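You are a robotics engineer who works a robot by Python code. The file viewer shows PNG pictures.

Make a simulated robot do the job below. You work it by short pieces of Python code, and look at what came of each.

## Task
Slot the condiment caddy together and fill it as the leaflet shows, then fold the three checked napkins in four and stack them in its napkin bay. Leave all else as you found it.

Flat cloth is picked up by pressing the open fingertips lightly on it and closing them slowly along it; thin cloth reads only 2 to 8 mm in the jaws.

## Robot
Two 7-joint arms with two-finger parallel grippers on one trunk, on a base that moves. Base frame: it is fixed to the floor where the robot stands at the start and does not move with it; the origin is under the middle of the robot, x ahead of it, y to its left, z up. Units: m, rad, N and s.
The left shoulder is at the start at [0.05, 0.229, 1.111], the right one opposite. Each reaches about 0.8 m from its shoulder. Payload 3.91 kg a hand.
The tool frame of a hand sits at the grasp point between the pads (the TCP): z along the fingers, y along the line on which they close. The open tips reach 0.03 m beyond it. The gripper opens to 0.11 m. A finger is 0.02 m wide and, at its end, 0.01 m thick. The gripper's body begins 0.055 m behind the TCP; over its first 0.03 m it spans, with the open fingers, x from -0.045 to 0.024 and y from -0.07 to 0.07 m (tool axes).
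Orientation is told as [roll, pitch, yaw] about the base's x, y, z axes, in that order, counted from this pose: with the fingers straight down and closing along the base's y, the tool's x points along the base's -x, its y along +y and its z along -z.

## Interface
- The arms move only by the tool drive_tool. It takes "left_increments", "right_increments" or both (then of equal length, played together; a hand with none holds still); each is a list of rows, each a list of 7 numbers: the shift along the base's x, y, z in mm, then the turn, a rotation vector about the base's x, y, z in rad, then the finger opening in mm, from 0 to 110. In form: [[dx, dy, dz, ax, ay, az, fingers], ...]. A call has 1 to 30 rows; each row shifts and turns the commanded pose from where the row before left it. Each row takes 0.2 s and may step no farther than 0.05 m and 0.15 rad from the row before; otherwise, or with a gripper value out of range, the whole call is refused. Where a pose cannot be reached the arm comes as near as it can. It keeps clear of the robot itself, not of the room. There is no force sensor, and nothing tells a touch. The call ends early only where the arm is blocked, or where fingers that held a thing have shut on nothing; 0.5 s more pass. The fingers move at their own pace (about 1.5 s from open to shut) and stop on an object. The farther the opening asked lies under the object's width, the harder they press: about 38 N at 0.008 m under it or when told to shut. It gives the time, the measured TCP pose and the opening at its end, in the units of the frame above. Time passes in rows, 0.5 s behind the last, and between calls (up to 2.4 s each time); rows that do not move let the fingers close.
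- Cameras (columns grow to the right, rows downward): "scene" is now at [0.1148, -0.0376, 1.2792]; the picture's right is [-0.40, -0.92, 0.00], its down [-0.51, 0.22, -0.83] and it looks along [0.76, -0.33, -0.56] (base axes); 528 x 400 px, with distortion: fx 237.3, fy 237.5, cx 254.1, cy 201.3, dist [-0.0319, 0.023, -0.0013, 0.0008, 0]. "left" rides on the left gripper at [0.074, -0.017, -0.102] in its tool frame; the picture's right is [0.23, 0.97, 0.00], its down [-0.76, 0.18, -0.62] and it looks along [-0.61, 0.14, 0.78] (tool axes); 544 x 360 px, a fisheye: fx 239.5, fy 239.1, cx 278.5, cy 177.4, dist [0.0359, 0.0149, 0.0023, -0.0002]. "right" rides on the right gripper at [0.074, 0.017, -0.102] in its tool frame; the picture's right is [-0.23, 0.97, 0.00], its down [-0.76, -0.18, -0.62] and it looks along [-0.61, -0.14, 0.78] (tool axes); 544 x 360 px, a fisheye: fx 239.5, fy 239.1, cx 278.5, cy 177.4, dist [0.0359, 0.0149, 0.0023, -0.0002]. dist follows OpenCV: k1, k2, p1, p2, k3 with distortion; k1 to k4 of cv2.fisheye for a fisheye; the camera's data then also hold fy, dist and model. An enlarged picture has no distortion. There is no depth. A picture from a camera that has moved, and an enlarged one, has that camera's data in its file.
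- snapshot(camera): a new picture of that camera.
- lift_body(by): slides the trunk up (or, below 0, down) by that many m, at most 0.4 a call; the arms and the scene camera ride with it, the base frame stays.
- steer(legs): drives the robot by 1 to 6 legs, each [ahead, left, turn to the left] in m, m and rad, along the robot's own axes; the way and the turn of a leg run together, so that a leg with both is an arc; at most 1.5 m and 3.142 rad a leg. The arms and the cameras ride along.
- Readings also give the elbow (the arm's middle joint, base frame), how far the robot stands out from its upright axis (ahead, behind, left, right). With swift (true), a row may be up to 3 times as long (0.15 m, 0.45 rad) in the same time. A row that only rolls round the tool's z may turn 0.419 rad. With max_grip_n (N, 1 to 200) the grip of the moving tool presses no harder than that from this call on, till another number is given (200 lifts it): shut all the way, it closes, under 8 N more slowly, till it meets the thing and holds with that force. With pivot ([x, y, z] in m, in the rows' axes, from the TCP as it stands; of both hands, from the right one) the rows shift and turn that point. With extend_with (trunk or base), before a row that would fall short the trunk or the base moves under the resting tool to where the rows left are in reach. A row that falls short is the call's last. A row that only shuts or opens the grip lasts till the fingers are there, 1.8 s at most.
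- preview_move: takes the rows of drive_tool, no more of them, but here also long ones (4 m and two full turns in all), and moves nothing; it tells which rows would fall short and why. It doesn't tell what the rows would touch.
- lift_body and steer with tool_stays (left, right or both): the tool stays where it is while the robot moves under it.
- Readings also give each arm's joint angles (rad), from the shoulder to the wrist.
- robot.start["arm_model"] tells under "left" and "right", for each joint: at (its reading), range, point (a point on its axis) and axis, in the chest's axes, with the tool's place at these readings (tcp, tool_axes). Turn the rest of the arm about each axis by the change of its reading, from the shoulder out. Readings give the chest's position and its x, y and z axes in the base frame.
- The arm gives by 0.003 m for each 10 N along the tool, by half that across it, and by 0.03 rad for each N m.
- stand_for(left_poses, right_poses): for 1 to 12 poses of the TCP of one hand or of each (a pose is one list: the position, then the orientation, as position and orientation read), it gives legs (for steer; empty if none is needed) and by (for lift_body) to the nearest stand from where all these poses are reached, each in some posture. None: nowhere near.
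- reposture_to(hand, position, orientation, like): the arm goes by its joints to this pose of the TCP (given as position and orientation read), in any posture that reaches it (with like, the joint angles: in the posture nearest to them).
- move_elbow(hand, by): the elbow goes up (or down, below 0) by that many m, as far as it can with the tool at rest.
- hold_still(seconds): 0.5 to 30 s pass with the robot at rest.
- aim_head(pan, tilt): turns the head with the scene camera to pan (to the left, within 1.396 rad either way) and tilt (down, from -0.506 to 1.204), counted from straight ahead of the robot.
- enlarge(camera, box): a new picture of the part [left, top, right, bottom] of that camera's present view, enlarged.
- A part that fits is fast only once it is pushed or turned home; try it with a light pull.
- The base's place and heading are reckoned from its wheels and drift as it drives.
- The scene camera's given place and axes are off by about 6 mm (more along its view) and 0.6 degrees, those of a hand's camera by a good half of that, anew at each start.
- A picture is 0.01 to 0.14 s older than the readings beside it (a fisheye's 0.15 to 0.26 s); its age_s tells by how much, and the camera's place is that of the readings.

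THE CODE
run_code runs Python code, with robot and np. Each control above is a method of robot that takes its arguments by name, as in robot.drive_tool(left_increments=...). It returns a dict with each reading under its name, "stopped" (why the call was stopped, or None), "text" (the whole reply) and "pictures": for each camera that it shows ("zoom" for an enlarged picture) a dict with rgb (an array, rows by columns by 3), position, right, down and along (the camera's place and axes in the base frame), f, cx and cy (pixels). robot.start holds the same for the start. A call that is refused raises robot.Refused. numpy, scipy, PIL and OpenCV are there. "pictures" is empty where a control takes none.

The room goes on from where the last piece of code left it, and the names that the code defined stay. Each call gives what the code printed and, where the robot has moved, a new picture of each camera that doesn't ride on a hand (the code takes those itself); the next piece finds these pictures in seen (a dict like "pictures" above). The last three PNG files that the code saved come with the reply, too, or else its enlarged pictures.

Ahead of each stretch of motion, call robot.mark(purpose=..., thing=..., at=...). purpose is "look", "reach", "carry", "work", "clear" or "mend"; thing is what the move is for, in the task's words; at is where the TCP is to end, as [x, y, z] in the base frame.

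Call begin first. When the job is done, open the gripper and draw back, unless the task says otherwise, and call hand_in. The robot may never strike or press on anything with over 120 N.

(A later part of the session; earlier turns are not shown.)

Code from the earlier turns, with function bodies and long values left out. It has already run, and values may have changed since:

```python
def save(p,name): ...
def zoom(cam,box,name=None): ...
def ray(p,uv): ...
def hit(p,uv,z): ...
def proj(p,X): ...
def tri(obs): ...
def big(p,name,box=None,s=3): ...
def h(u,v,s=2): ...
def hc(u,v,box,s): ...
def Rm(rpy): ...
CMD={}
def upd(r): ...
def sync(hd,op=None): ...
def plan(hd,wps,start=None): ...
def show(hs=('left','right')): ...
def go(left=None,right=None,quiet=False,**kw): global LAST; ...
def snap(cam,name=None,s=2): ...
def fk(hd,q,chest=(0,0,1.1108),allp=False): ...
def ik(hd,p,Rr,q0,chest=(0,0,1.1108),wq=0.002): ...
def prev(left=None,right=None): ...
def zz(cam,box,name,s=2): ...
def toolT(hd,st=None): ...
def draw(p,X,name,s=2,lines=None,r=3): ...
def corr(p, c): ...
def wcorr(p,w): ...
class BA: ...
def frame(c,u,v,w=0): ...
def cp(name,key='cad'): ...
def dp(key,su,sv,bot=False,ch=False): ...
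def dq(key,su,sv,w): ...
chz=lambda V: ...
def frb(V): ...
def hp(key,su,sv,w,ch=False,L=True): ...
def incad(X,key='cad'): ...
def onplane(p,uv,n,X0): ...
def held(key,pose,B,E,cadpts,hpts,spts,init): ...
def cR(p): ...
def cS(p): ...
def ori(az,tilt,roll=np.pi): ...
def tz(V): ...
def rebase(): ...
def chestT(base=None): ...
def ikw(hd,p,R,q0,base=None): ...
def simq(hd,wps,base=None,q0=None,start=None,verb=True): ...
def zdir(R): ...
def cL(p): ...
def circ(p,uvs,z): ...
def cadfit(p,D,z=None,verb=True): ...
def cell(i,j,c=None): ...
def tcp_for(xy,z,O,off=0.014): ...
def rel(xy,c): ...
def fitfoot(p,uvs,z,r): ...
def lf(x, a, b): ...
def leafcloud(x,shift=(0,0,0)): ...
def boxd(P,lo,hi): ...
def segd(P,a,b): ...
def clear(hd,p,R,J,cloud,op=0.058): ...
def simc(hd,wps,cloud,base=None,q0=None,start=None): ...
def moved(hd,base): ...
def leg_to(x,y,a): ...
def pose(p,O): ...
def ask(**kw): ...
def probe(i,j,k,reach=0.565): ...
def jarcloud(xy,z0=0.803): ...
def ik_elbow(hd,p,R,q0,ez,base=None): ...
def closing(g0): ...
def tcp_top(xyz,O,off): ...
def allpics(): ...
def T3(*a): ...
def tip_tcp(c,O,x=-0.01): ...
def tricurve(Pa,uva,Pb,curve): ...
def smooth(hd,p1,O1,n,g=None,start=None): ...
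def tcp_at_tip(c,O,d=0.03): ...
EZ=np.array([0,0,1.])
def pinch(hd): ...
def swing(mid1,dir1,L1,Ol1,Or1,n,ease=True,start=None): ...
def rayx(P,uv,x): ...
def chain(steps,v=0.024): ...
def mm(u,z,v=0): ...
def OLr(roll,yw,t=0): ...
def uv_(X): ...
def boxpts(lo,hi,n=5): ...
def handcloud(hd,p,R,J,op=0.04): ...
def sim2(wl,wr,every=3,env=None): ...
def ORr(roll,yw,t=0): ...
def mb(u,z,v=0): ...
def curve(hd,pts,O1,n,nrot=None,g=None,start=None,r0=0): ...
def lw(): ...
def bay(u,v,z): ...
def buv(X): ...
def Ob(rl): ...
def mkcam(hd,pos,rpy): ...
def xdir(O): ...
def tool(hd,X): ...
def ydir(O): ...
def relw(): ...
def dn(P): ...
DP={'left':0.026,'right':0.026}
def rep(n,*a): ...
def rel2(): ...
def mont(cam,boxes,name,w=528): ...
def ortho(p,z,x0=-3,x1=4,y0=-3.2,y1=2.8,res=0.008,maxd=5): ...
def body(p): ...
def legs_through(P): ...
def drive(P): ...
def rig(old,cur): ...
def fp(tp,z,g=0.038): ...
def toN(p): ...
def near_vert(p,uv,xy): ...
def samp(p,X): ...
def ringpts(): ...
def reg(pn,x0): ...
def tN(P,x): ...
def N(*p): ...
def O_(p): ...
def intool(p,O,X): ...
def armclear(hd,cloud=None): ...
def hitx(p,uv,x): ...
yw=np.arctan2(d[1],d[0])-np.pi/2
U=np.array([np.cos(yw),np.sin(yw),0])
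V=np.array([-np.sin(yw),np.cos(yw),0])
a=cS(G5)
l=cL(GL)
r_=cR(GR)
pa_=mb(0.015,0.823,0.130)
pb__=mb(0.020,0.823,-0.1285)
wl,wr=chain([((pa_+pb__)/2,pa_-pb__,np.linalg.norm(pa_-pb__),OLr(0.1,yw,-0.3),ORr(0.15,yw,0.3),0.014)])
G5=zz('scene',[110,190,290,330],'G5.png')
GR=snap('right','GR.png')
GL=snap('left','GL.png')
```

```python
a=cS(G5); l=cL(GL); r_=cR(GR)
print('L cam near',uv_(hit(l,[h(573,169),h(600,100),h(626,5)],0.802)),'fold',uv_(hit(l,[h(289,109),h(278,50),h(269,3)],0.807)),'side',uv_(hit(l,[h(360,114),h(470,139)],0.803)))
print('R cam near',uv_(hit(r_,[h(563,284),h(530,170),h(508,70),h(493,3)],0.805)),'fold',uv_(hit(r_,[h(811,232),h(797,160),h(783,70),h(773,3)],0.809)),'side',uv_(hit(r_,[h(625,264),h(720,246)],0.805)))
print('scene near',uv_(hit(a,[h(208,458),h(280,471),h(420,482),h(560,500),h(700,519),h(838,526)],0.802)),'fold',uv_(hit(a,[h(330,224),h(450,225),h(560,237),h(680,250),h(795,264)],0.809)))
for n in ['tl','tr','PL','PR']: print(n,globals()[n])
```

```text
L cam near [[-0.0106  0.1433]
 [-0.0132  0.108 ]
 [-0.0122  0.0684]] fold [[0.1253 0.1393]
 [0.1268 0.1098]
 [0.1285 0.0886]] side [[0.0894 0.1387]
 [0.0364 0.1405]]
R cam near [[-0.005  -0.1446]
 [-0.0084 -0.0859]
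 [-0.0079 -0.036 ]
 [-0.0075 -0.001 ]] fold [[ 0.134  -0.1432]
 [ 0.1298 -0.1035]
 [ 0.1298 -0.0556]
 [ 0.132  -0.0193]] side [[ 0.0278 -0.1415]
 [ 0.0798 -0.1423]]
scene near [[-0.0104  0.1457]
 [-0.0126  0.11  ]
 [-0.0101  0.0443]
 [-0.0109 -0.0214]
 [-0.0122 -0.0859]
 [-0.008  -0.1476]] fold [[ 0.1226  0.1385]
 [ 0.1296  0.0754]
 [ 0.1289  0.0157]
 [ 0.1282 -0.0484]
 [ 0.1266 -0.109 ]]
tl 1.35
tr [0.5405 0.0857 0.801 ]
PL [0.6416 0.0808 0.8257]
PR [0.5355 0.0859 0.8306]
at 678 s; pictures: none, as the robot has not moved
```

```python
tl_=mb(0.109,0.796,-0.001); tr_=mb(0.012,0.801,-0.001)
OL2=ori(yw,-0.14); OR2=ori(yw+np.pi,-0.17); PL=tcp_at_tip(tl_,OL2); PR=tcp_at_tip(tr_,OR2); print(O_(PL),O_(PR))
wl=curve('left',[N(0.60,0.183,0.92),N(0.648,0.116,0.90),PL+EZ*0.032],OL2,15,13,80)
wr=curve('right',[N(0.478,-0.027,0.922),N(0.492,0.056,0.90),PR+EZ*0.032],OR2,15,13,80)
print(max(np.linalg.norm(x[3:6]) for x in plan('left',wl)[0]+plan('right',wr)[0]))
sim2(wl+dn(PL),wr+dn(PR),3)
print(robot.preview_move(left_increments=plan('left',wl+dn(PL))[0],right_increments=plan('right',wr+dn(PR))[0])['text'][:500])
```

```text
[0.6414 0.0858 0.8257] [0.5357 0.0964 0.8306]
0.12278318030868286
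3 L [0.503 0.345 0.92 ] [ 1.6  0.9 -2.   1.9 -1.9  1.4 -0.2] R [0.393 0.122 0.922] [ 1.7  0.1 -2.2  1.9 -1.8  0.8 -0.1] err 0.0 hh 0.031 cam Lenv 0.055 box Renv 0.041 fing
6 L [0.541 0.313 0.92 ] [ 1.6  0.8 -1.9  1.6 -1.7  1.4  0. ] R [0.402 0.159 0.915] [ 1.7 -0.1 -2.1  1.7 -1.6  0.9 -0.5] err 0.0 hh 0.057 body Lenv 0.060 body Renv 0.042 fing
9 L [0.574 0.263 0.911] [ 1.5  0.6 -1.9  1.4 -1.6  1.4  0.3] R [0.42  0.202 0.899] [ 1.7 -0.2 -2.1  1.5 -1.6  1.  -0.9] err 0.0 hh 0.030 body Lenv 0.071 body Renv 0.064 fing
12 L [0.58  0.225 0.889] [ 1.4  0.5 -1.8  1.2 -1.5  1.3  0.6] R [0.446 0.223 0.879] [ 1.6 -0.4 -2.1  1.2 -1.5  1.  -1.4] err 0.0 hh 0.043 box Lenv 0.068 upper Renv 0.090 fing
15 L [0.571 0.208 0.858] [ 1.4  0.5 -1.8  1.2 -1.5  1.3  0.7] R [0.468 0.233 0.863] [ 1.4 -0.4 -2.   1.  -1.8  1.2 -1.6] err 0.0 hh 0.008 fore Lenv 0.053 upper Renv 0.110 fing
18 L [0.571 0.208 0.826] [ 1.3  0.4 -1.8  1.1 -1.5  1.2  0.7] R [0.468 0.233 0.831] [ 1.2 -0.4 -1.9  0.9 -1.9  1.2 -1.7] err 0.0 hh 0.008 fore Lenv 0.039 upper Renv 0.108 body
every row is in reach
at 678 s; pictures: scene
```

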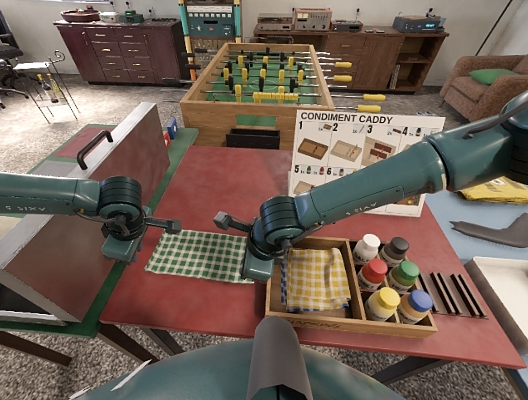

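```python
robot.mark(purpose='reach',thing='green checked napkin',at=list(map(float,PL)))
go(wl+dn(PL),wr+dn(PR)); print(PL,PR)
GR=snap('right','GR.png'); GL=snap('left','GL.png'); G5=zz('scene',[110,170,290,330],'G5.png')
```

```text
left [0.5711 0.2071 0.8279] [ 0.002 -0.141  2.897] open 0.0803 q [1.302, 0.421, -1.836, 1.101, -1.532, 1.239, 0.667] elb [0.424, 0.409, 1.1451]
right [0.4693 0.2337 0.8334] [-0.005 -0.166 -0.239] open 0.0803 q [1.271, -0.403, -1.984, 0.925, -1.805, 1.161, -1.655] elb [0.3151, -0.0051, 1.1371]
t 682.0 base [0.0304, 0.1533, -0.223] chest [0.0279, 0.1515, 1.2269]
[0.5709 0.2078 0.8257] [0.4678 0.2334 0.8306]
at 682 s; pictures: scene, GR.png, GL.png, G5.png
```

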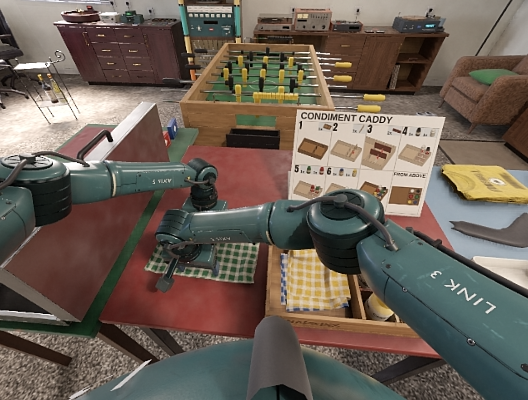

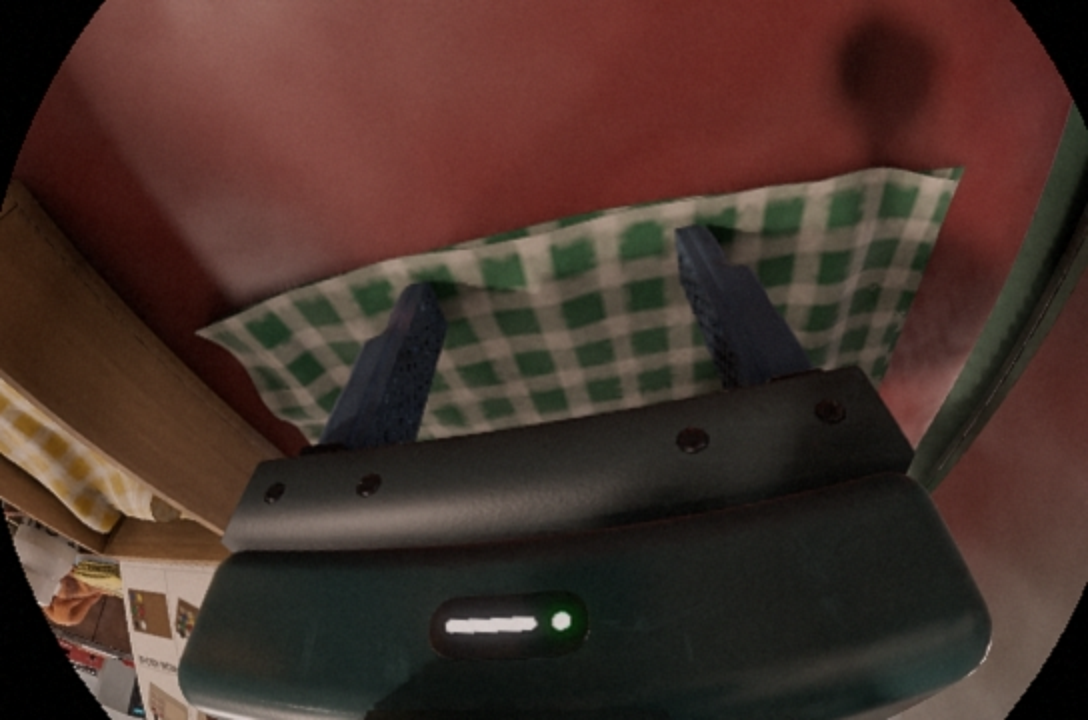

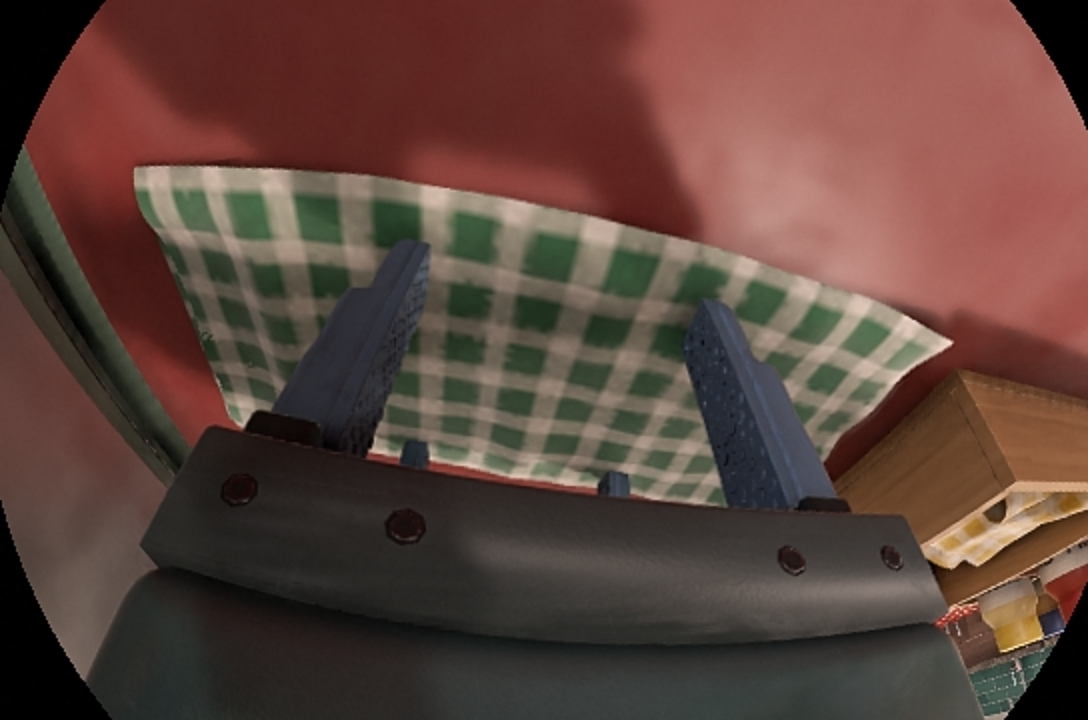

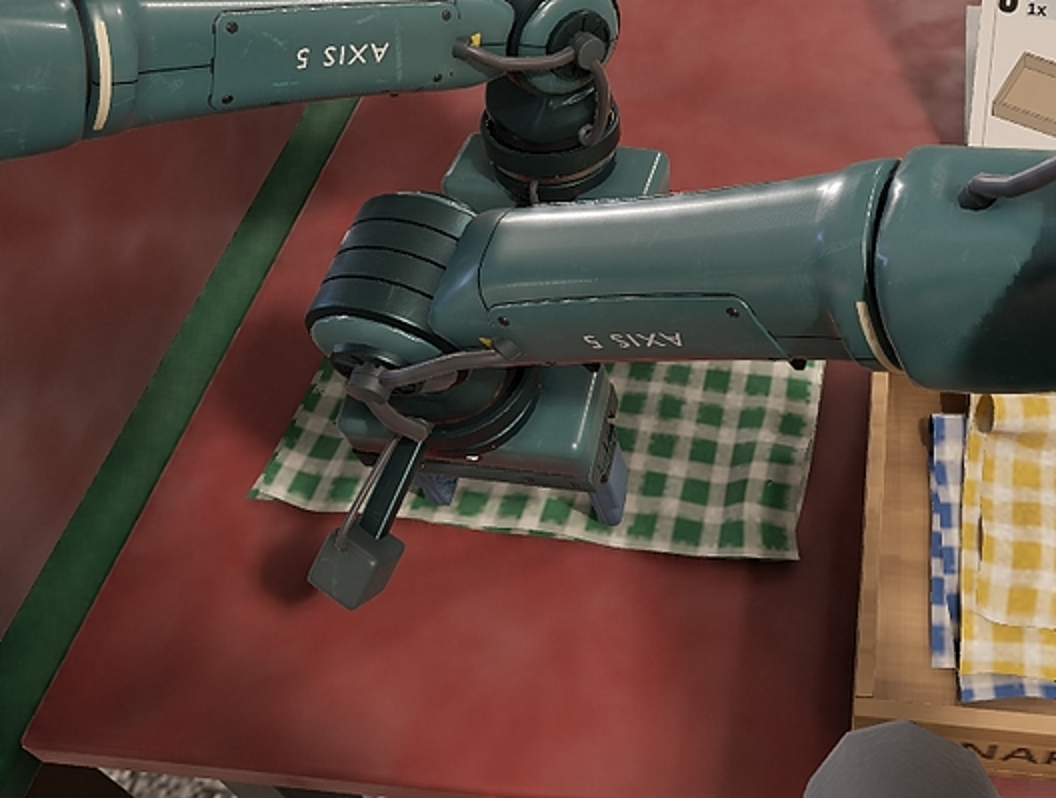

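```python
robot.mark(purpose='work',thing='green checked napkin',at=list(map(float,PL)))
go(closing(80),closing(80))
GR=snap('right','GR.png'); GL=snap('left','GL.png'); G5=zz('scene',[110,190,290,330],'G5.png')
```

```text
left [0.5712 0.207  0.8278] [ 0.003 -0.136  2.901] open 0.0037 q [1.302, 0.426, -1.834, 1.11, -1.536, 1.232, 0.674] elb [0.4242, 0.411, 1.1451]
right [0.4699 0.2338 0.8337] [-0.005 -0.17  -0.239] open 0.011 q [1.272, -0.405, -1.984, 0.923, -1.806, 1.161, -1.656] elb [0.3151, -0.0051, 1.1371]
t 691.6 base [0.0304, 0.1533, -0.223] chest [0.028, 0.1513, 1.2266]
at 692 s; pictures: scene, GR.png, GL.png, G5.png
```

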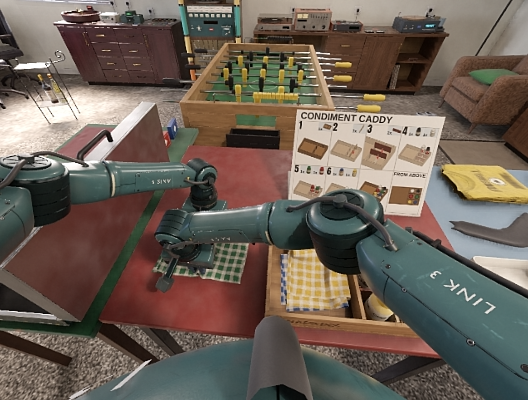

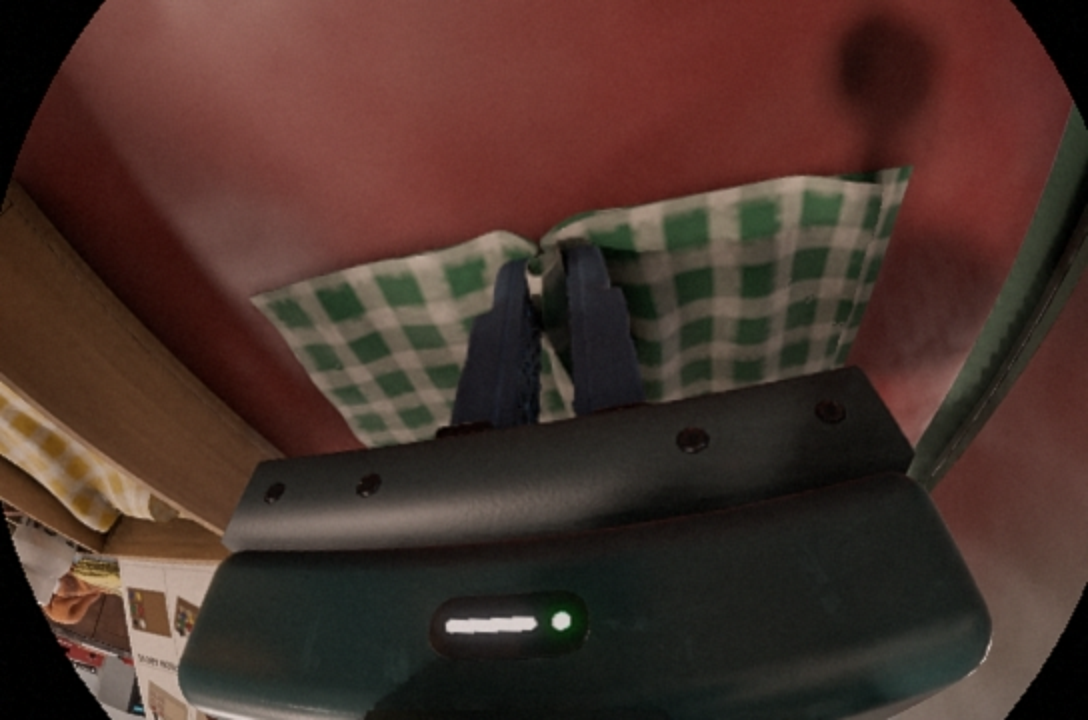

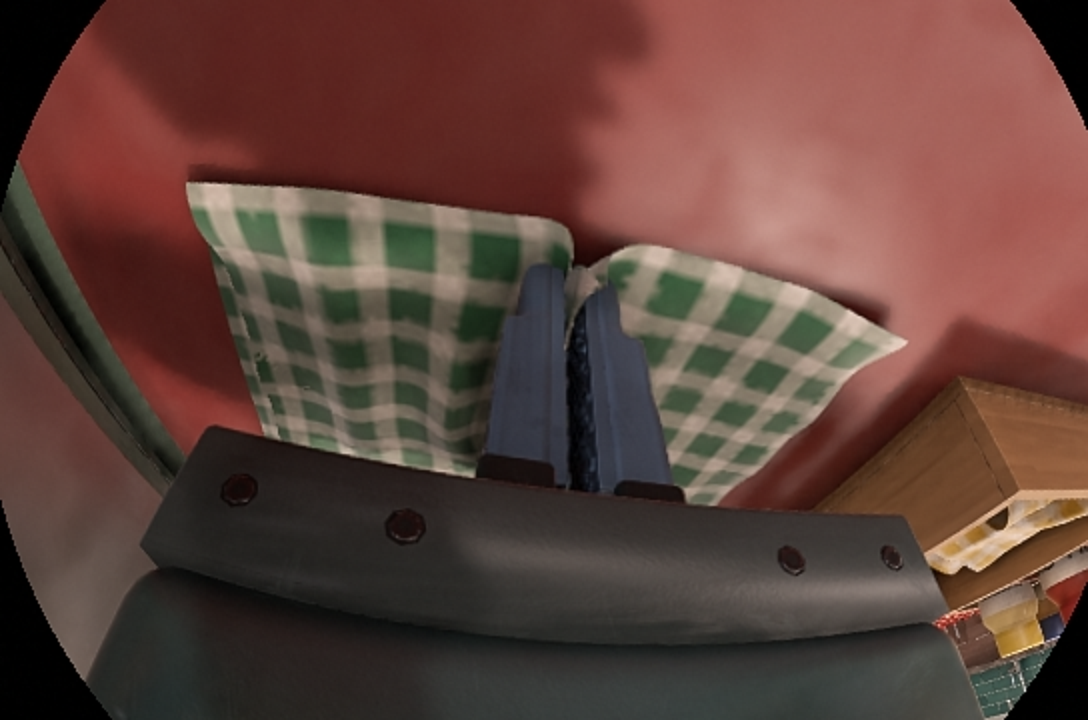

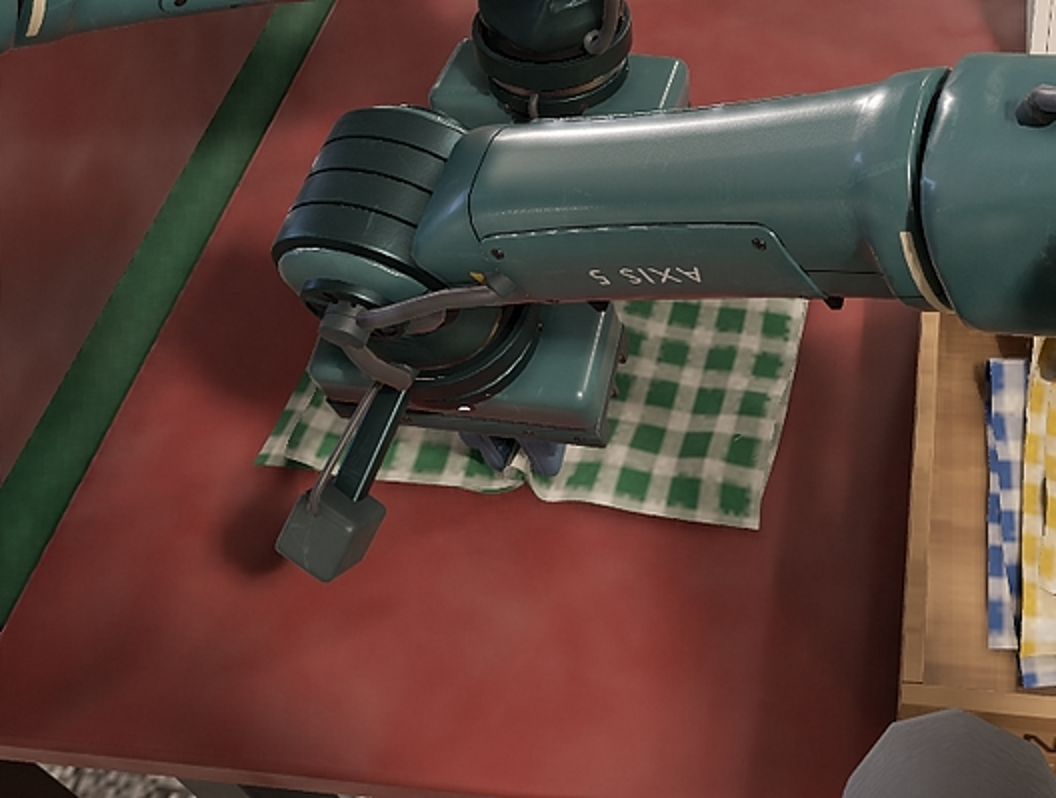

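```python
r=robot.snapshot(camera='right'); print({k:r.get(k) for k in ('left_opening','right_opening','clock')})
GRz=zz('right',[225,95,325,215],'GRz.png'); GLz=zz('left',[240,95,340,205],'GLz.png'); G6=zz('scene',[175,250,225,290],'G6.png')
```

```text
{'left_opening': None, 'right_opening': None, 'clock': None}
at 692 s; pictures: GRz.png, GLz.png, G6.png
```

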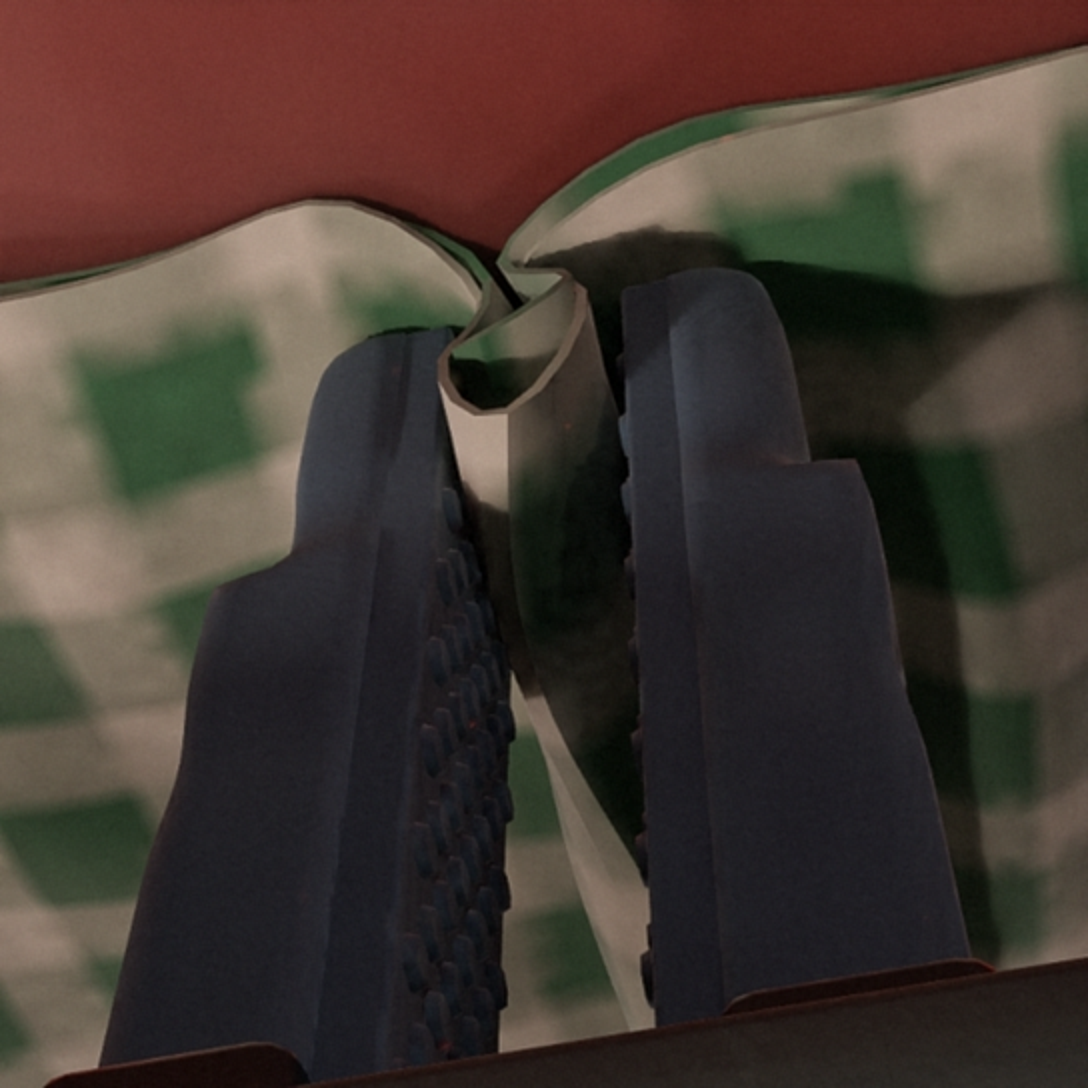

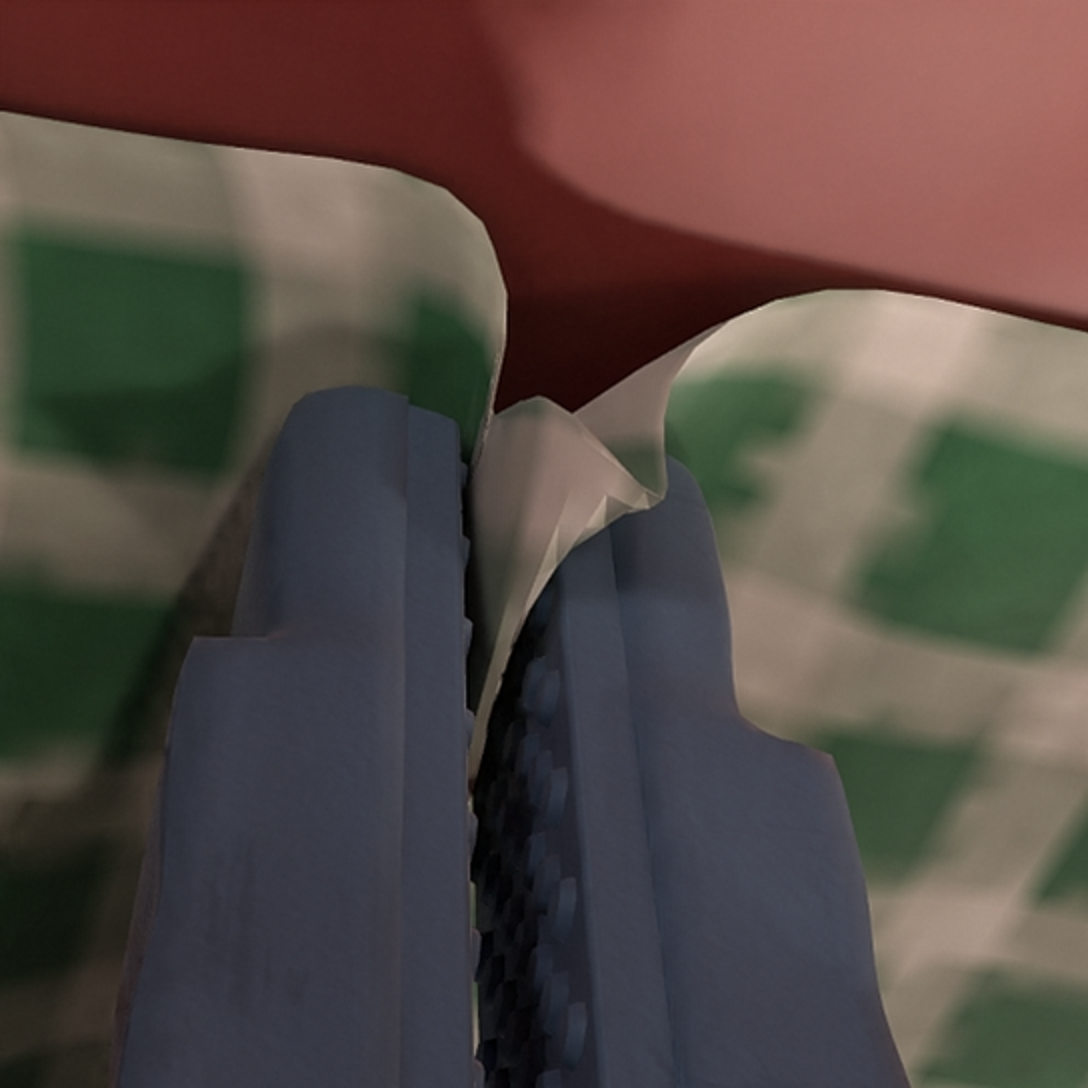

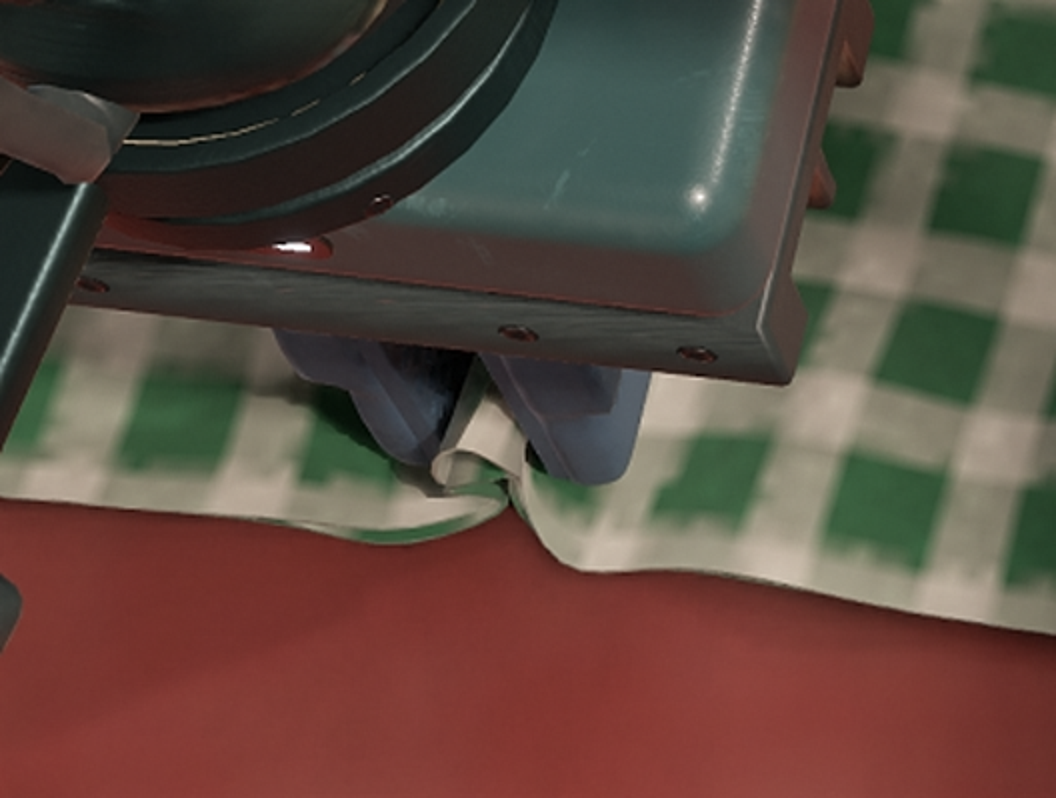

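```python
DP['left']=0.026; DP['right']=0.026
robot.mark(purpose='work',thing='green checked napkin',at=list(map(float,PL+EZ*0.144-V*0.013)))
go(lw()[:2],lw()[:2])
GRz=zz('right',[225,95,325,215],'GRz.png'); GLz=zz('left',[240,95,340,205],'GLz.png'); G6=zz('scene',[175,250,225,290],'G6.png')
```

```text
left [0.5715 0.2082 0.8355] [ 0.003 -0.138  2.901] open 0.0036 q [1.318, 0.44, -1.833, 1.136, -1.534, 1.244, 0.684] elb [0.4249, 0.415, 1.149]
right [0.4693 0.2334 0.8403] [-0.005 -0.17  -0.239] open 0.0034 q [1.292, -0.393, -1.977, 0.956, -1.801, 1.169, -1.641] elb [0.317, -0.009, 1.1419]
t 692.4 base [0.0304, 0.1533, -0.223] chest [0.0291, 0.1515, 1.2263]
at 692 s; pictures: scene, GRz.png, GLz.png, G6.png
```

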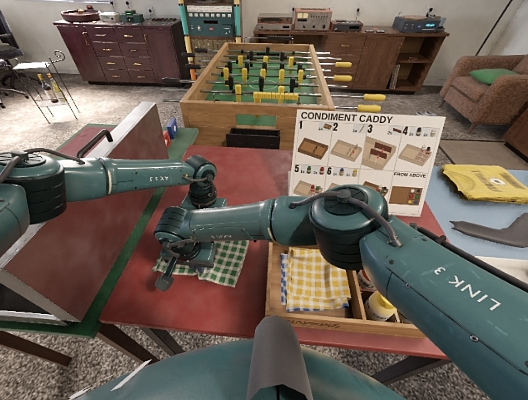

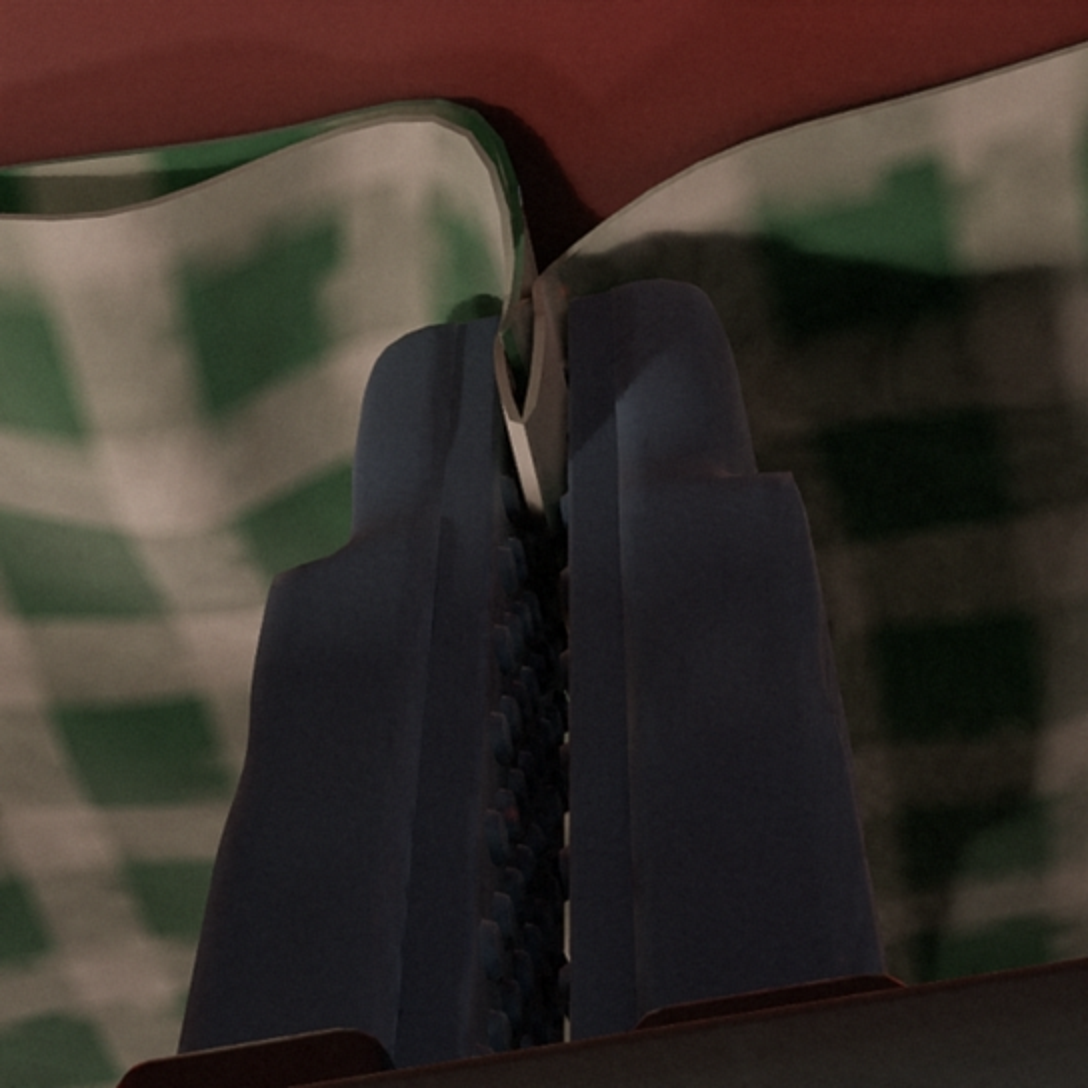

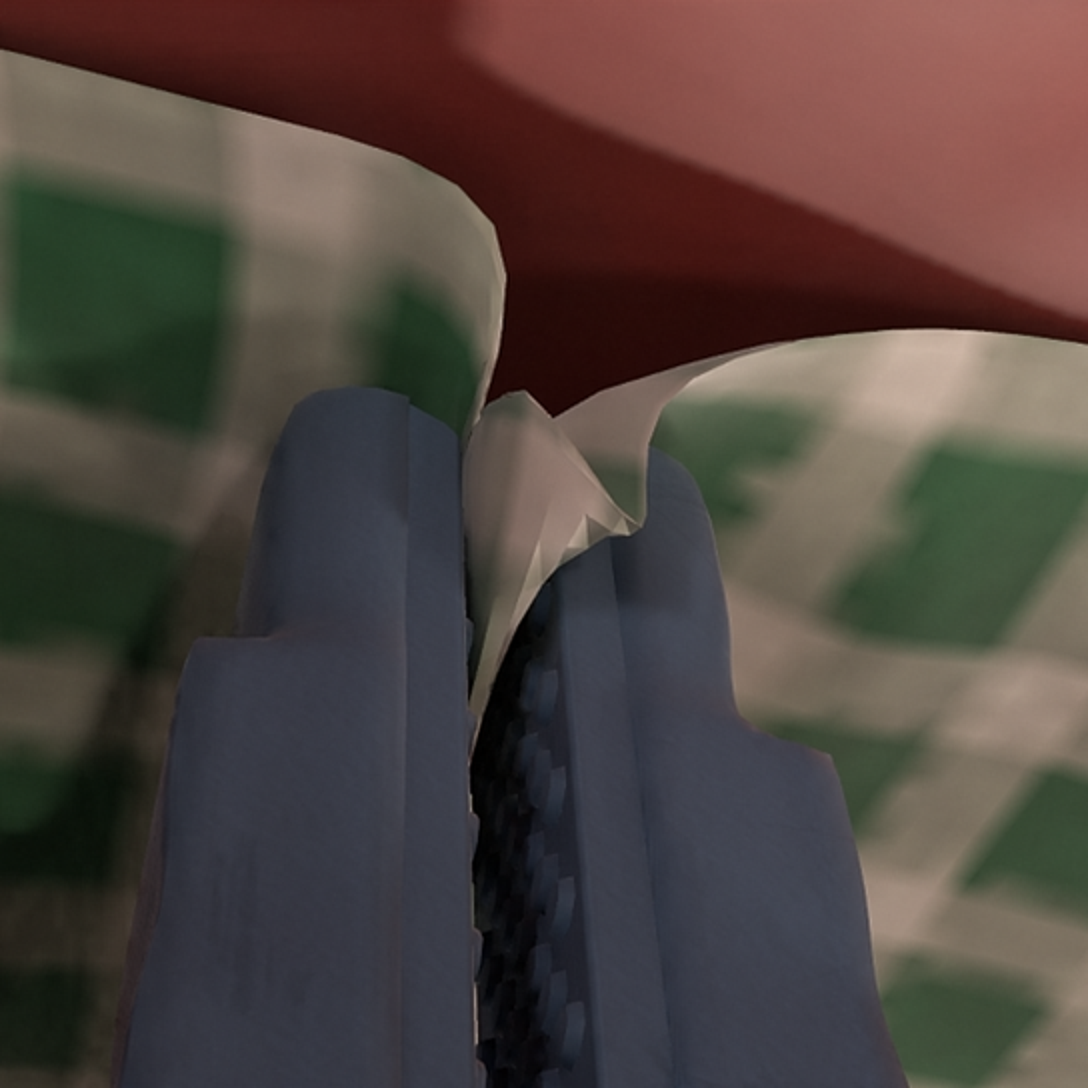

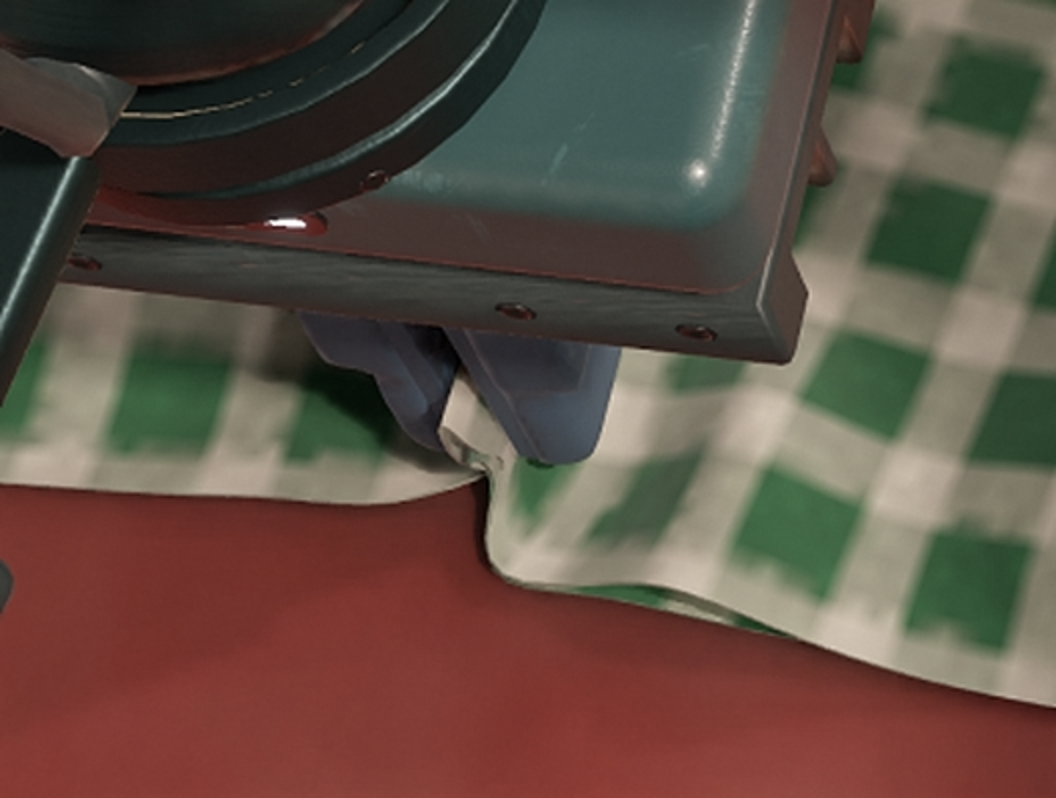

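```python
go(lw()[2:],lw()[2:])
GR=snap('right','GR.png'); GL=snap('left','GL.png'); G5=zz('scene',[110,170,370,330],'G5.png')
```

```text
left [0.5682 0.1954 0.9685] [ 0.005 -0.14   2.901] open 0.0036 q [1.555, 0.513, -1.778, 1.344, -1.431, 1.452, 0.791] elb [0.4311, 0.4342, 1.219]
right [0.4663 0.2214 0.9737] [-0.004 -0.168 -0.241] open 0.0034 q [1.567, -0.271, -1.791, 1.251, -1.676, 1.361, -1.569] elb [0.336, -0.0479, 1.222]
t 695.1 base [0.0304, 0.1533, -0.223] chest [0.0294, 0.1518, 1.2276]
at 696 s; pictures: scene, GR.png, GL.png, G5.png
```

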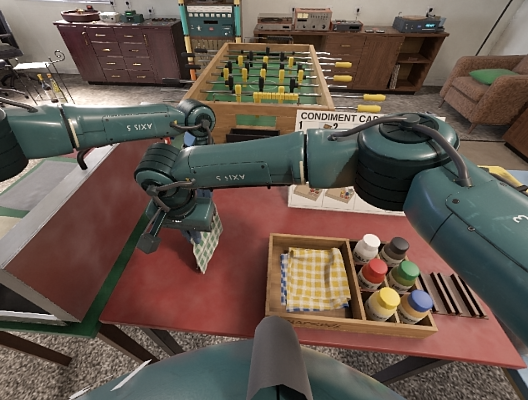

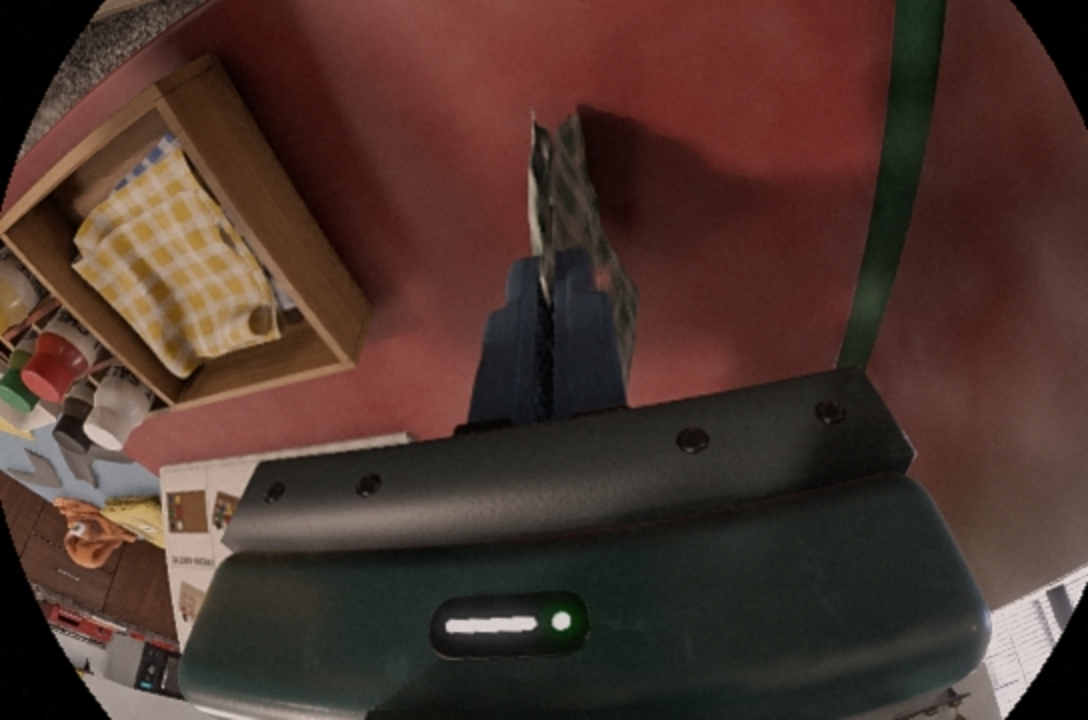

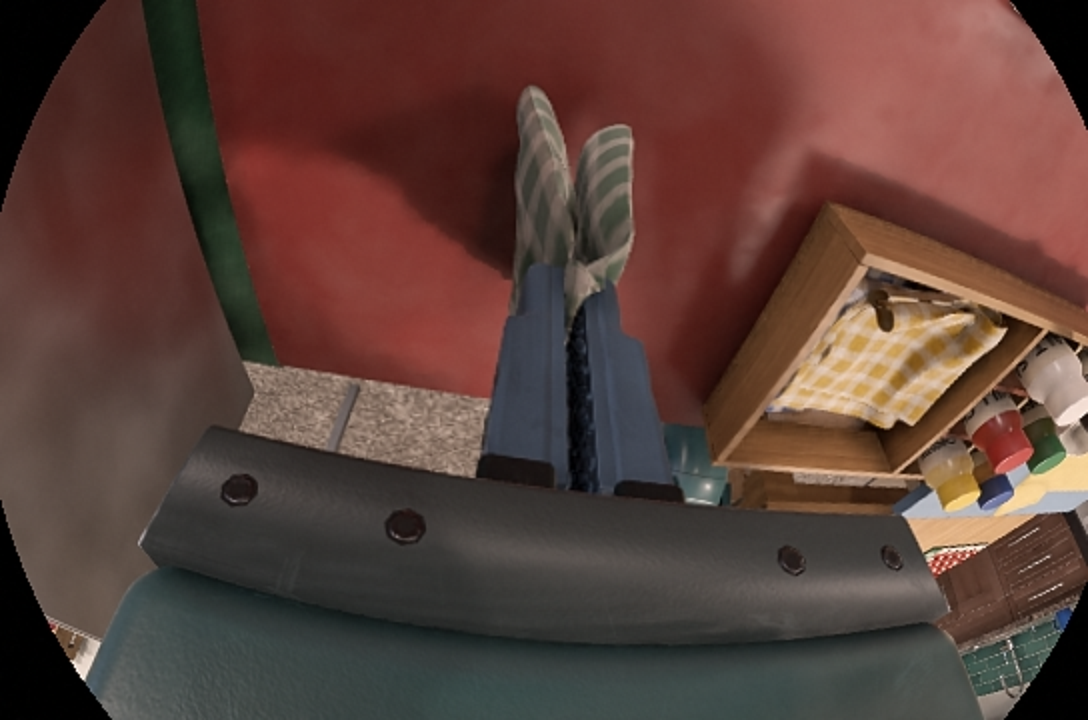

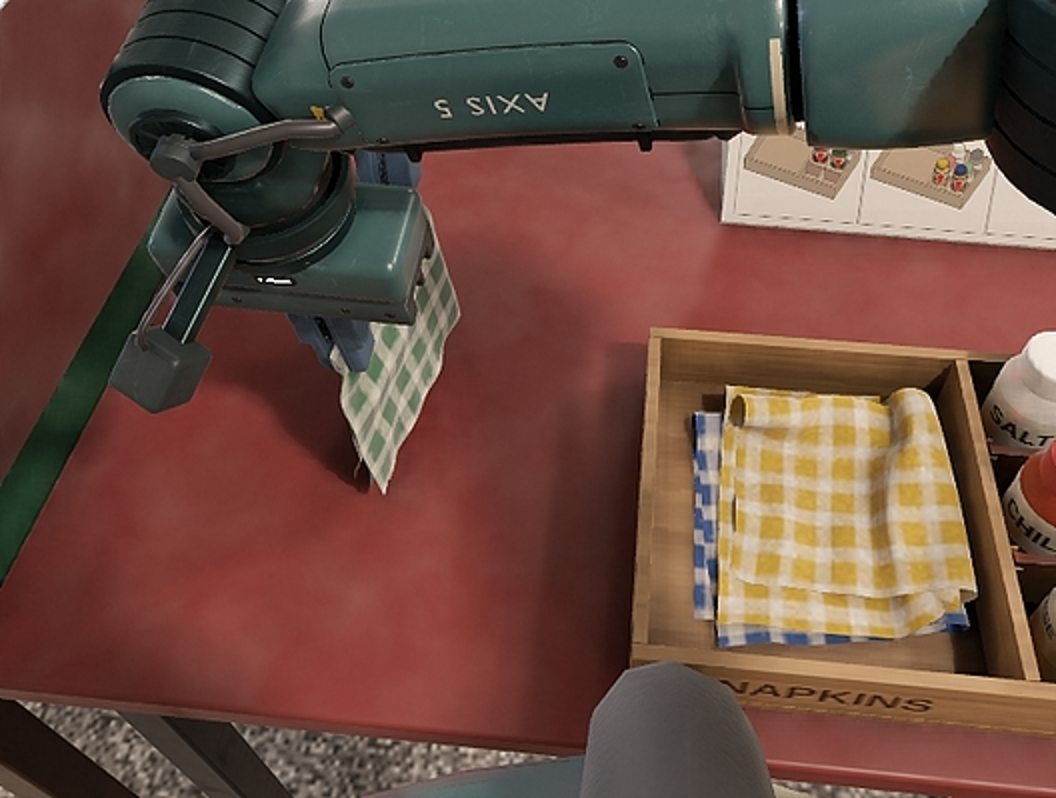

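```python
G6=zz('scene',[175,210,245,285],'G6.png'); GRz=zz('right',[235,35,335,165],'GRz.png'); GRb=zz('right',[15,45,175,205],'GRb.png')
```

```text
at 696 s; pictures: G6.png, GRz.png, GRb.png
```

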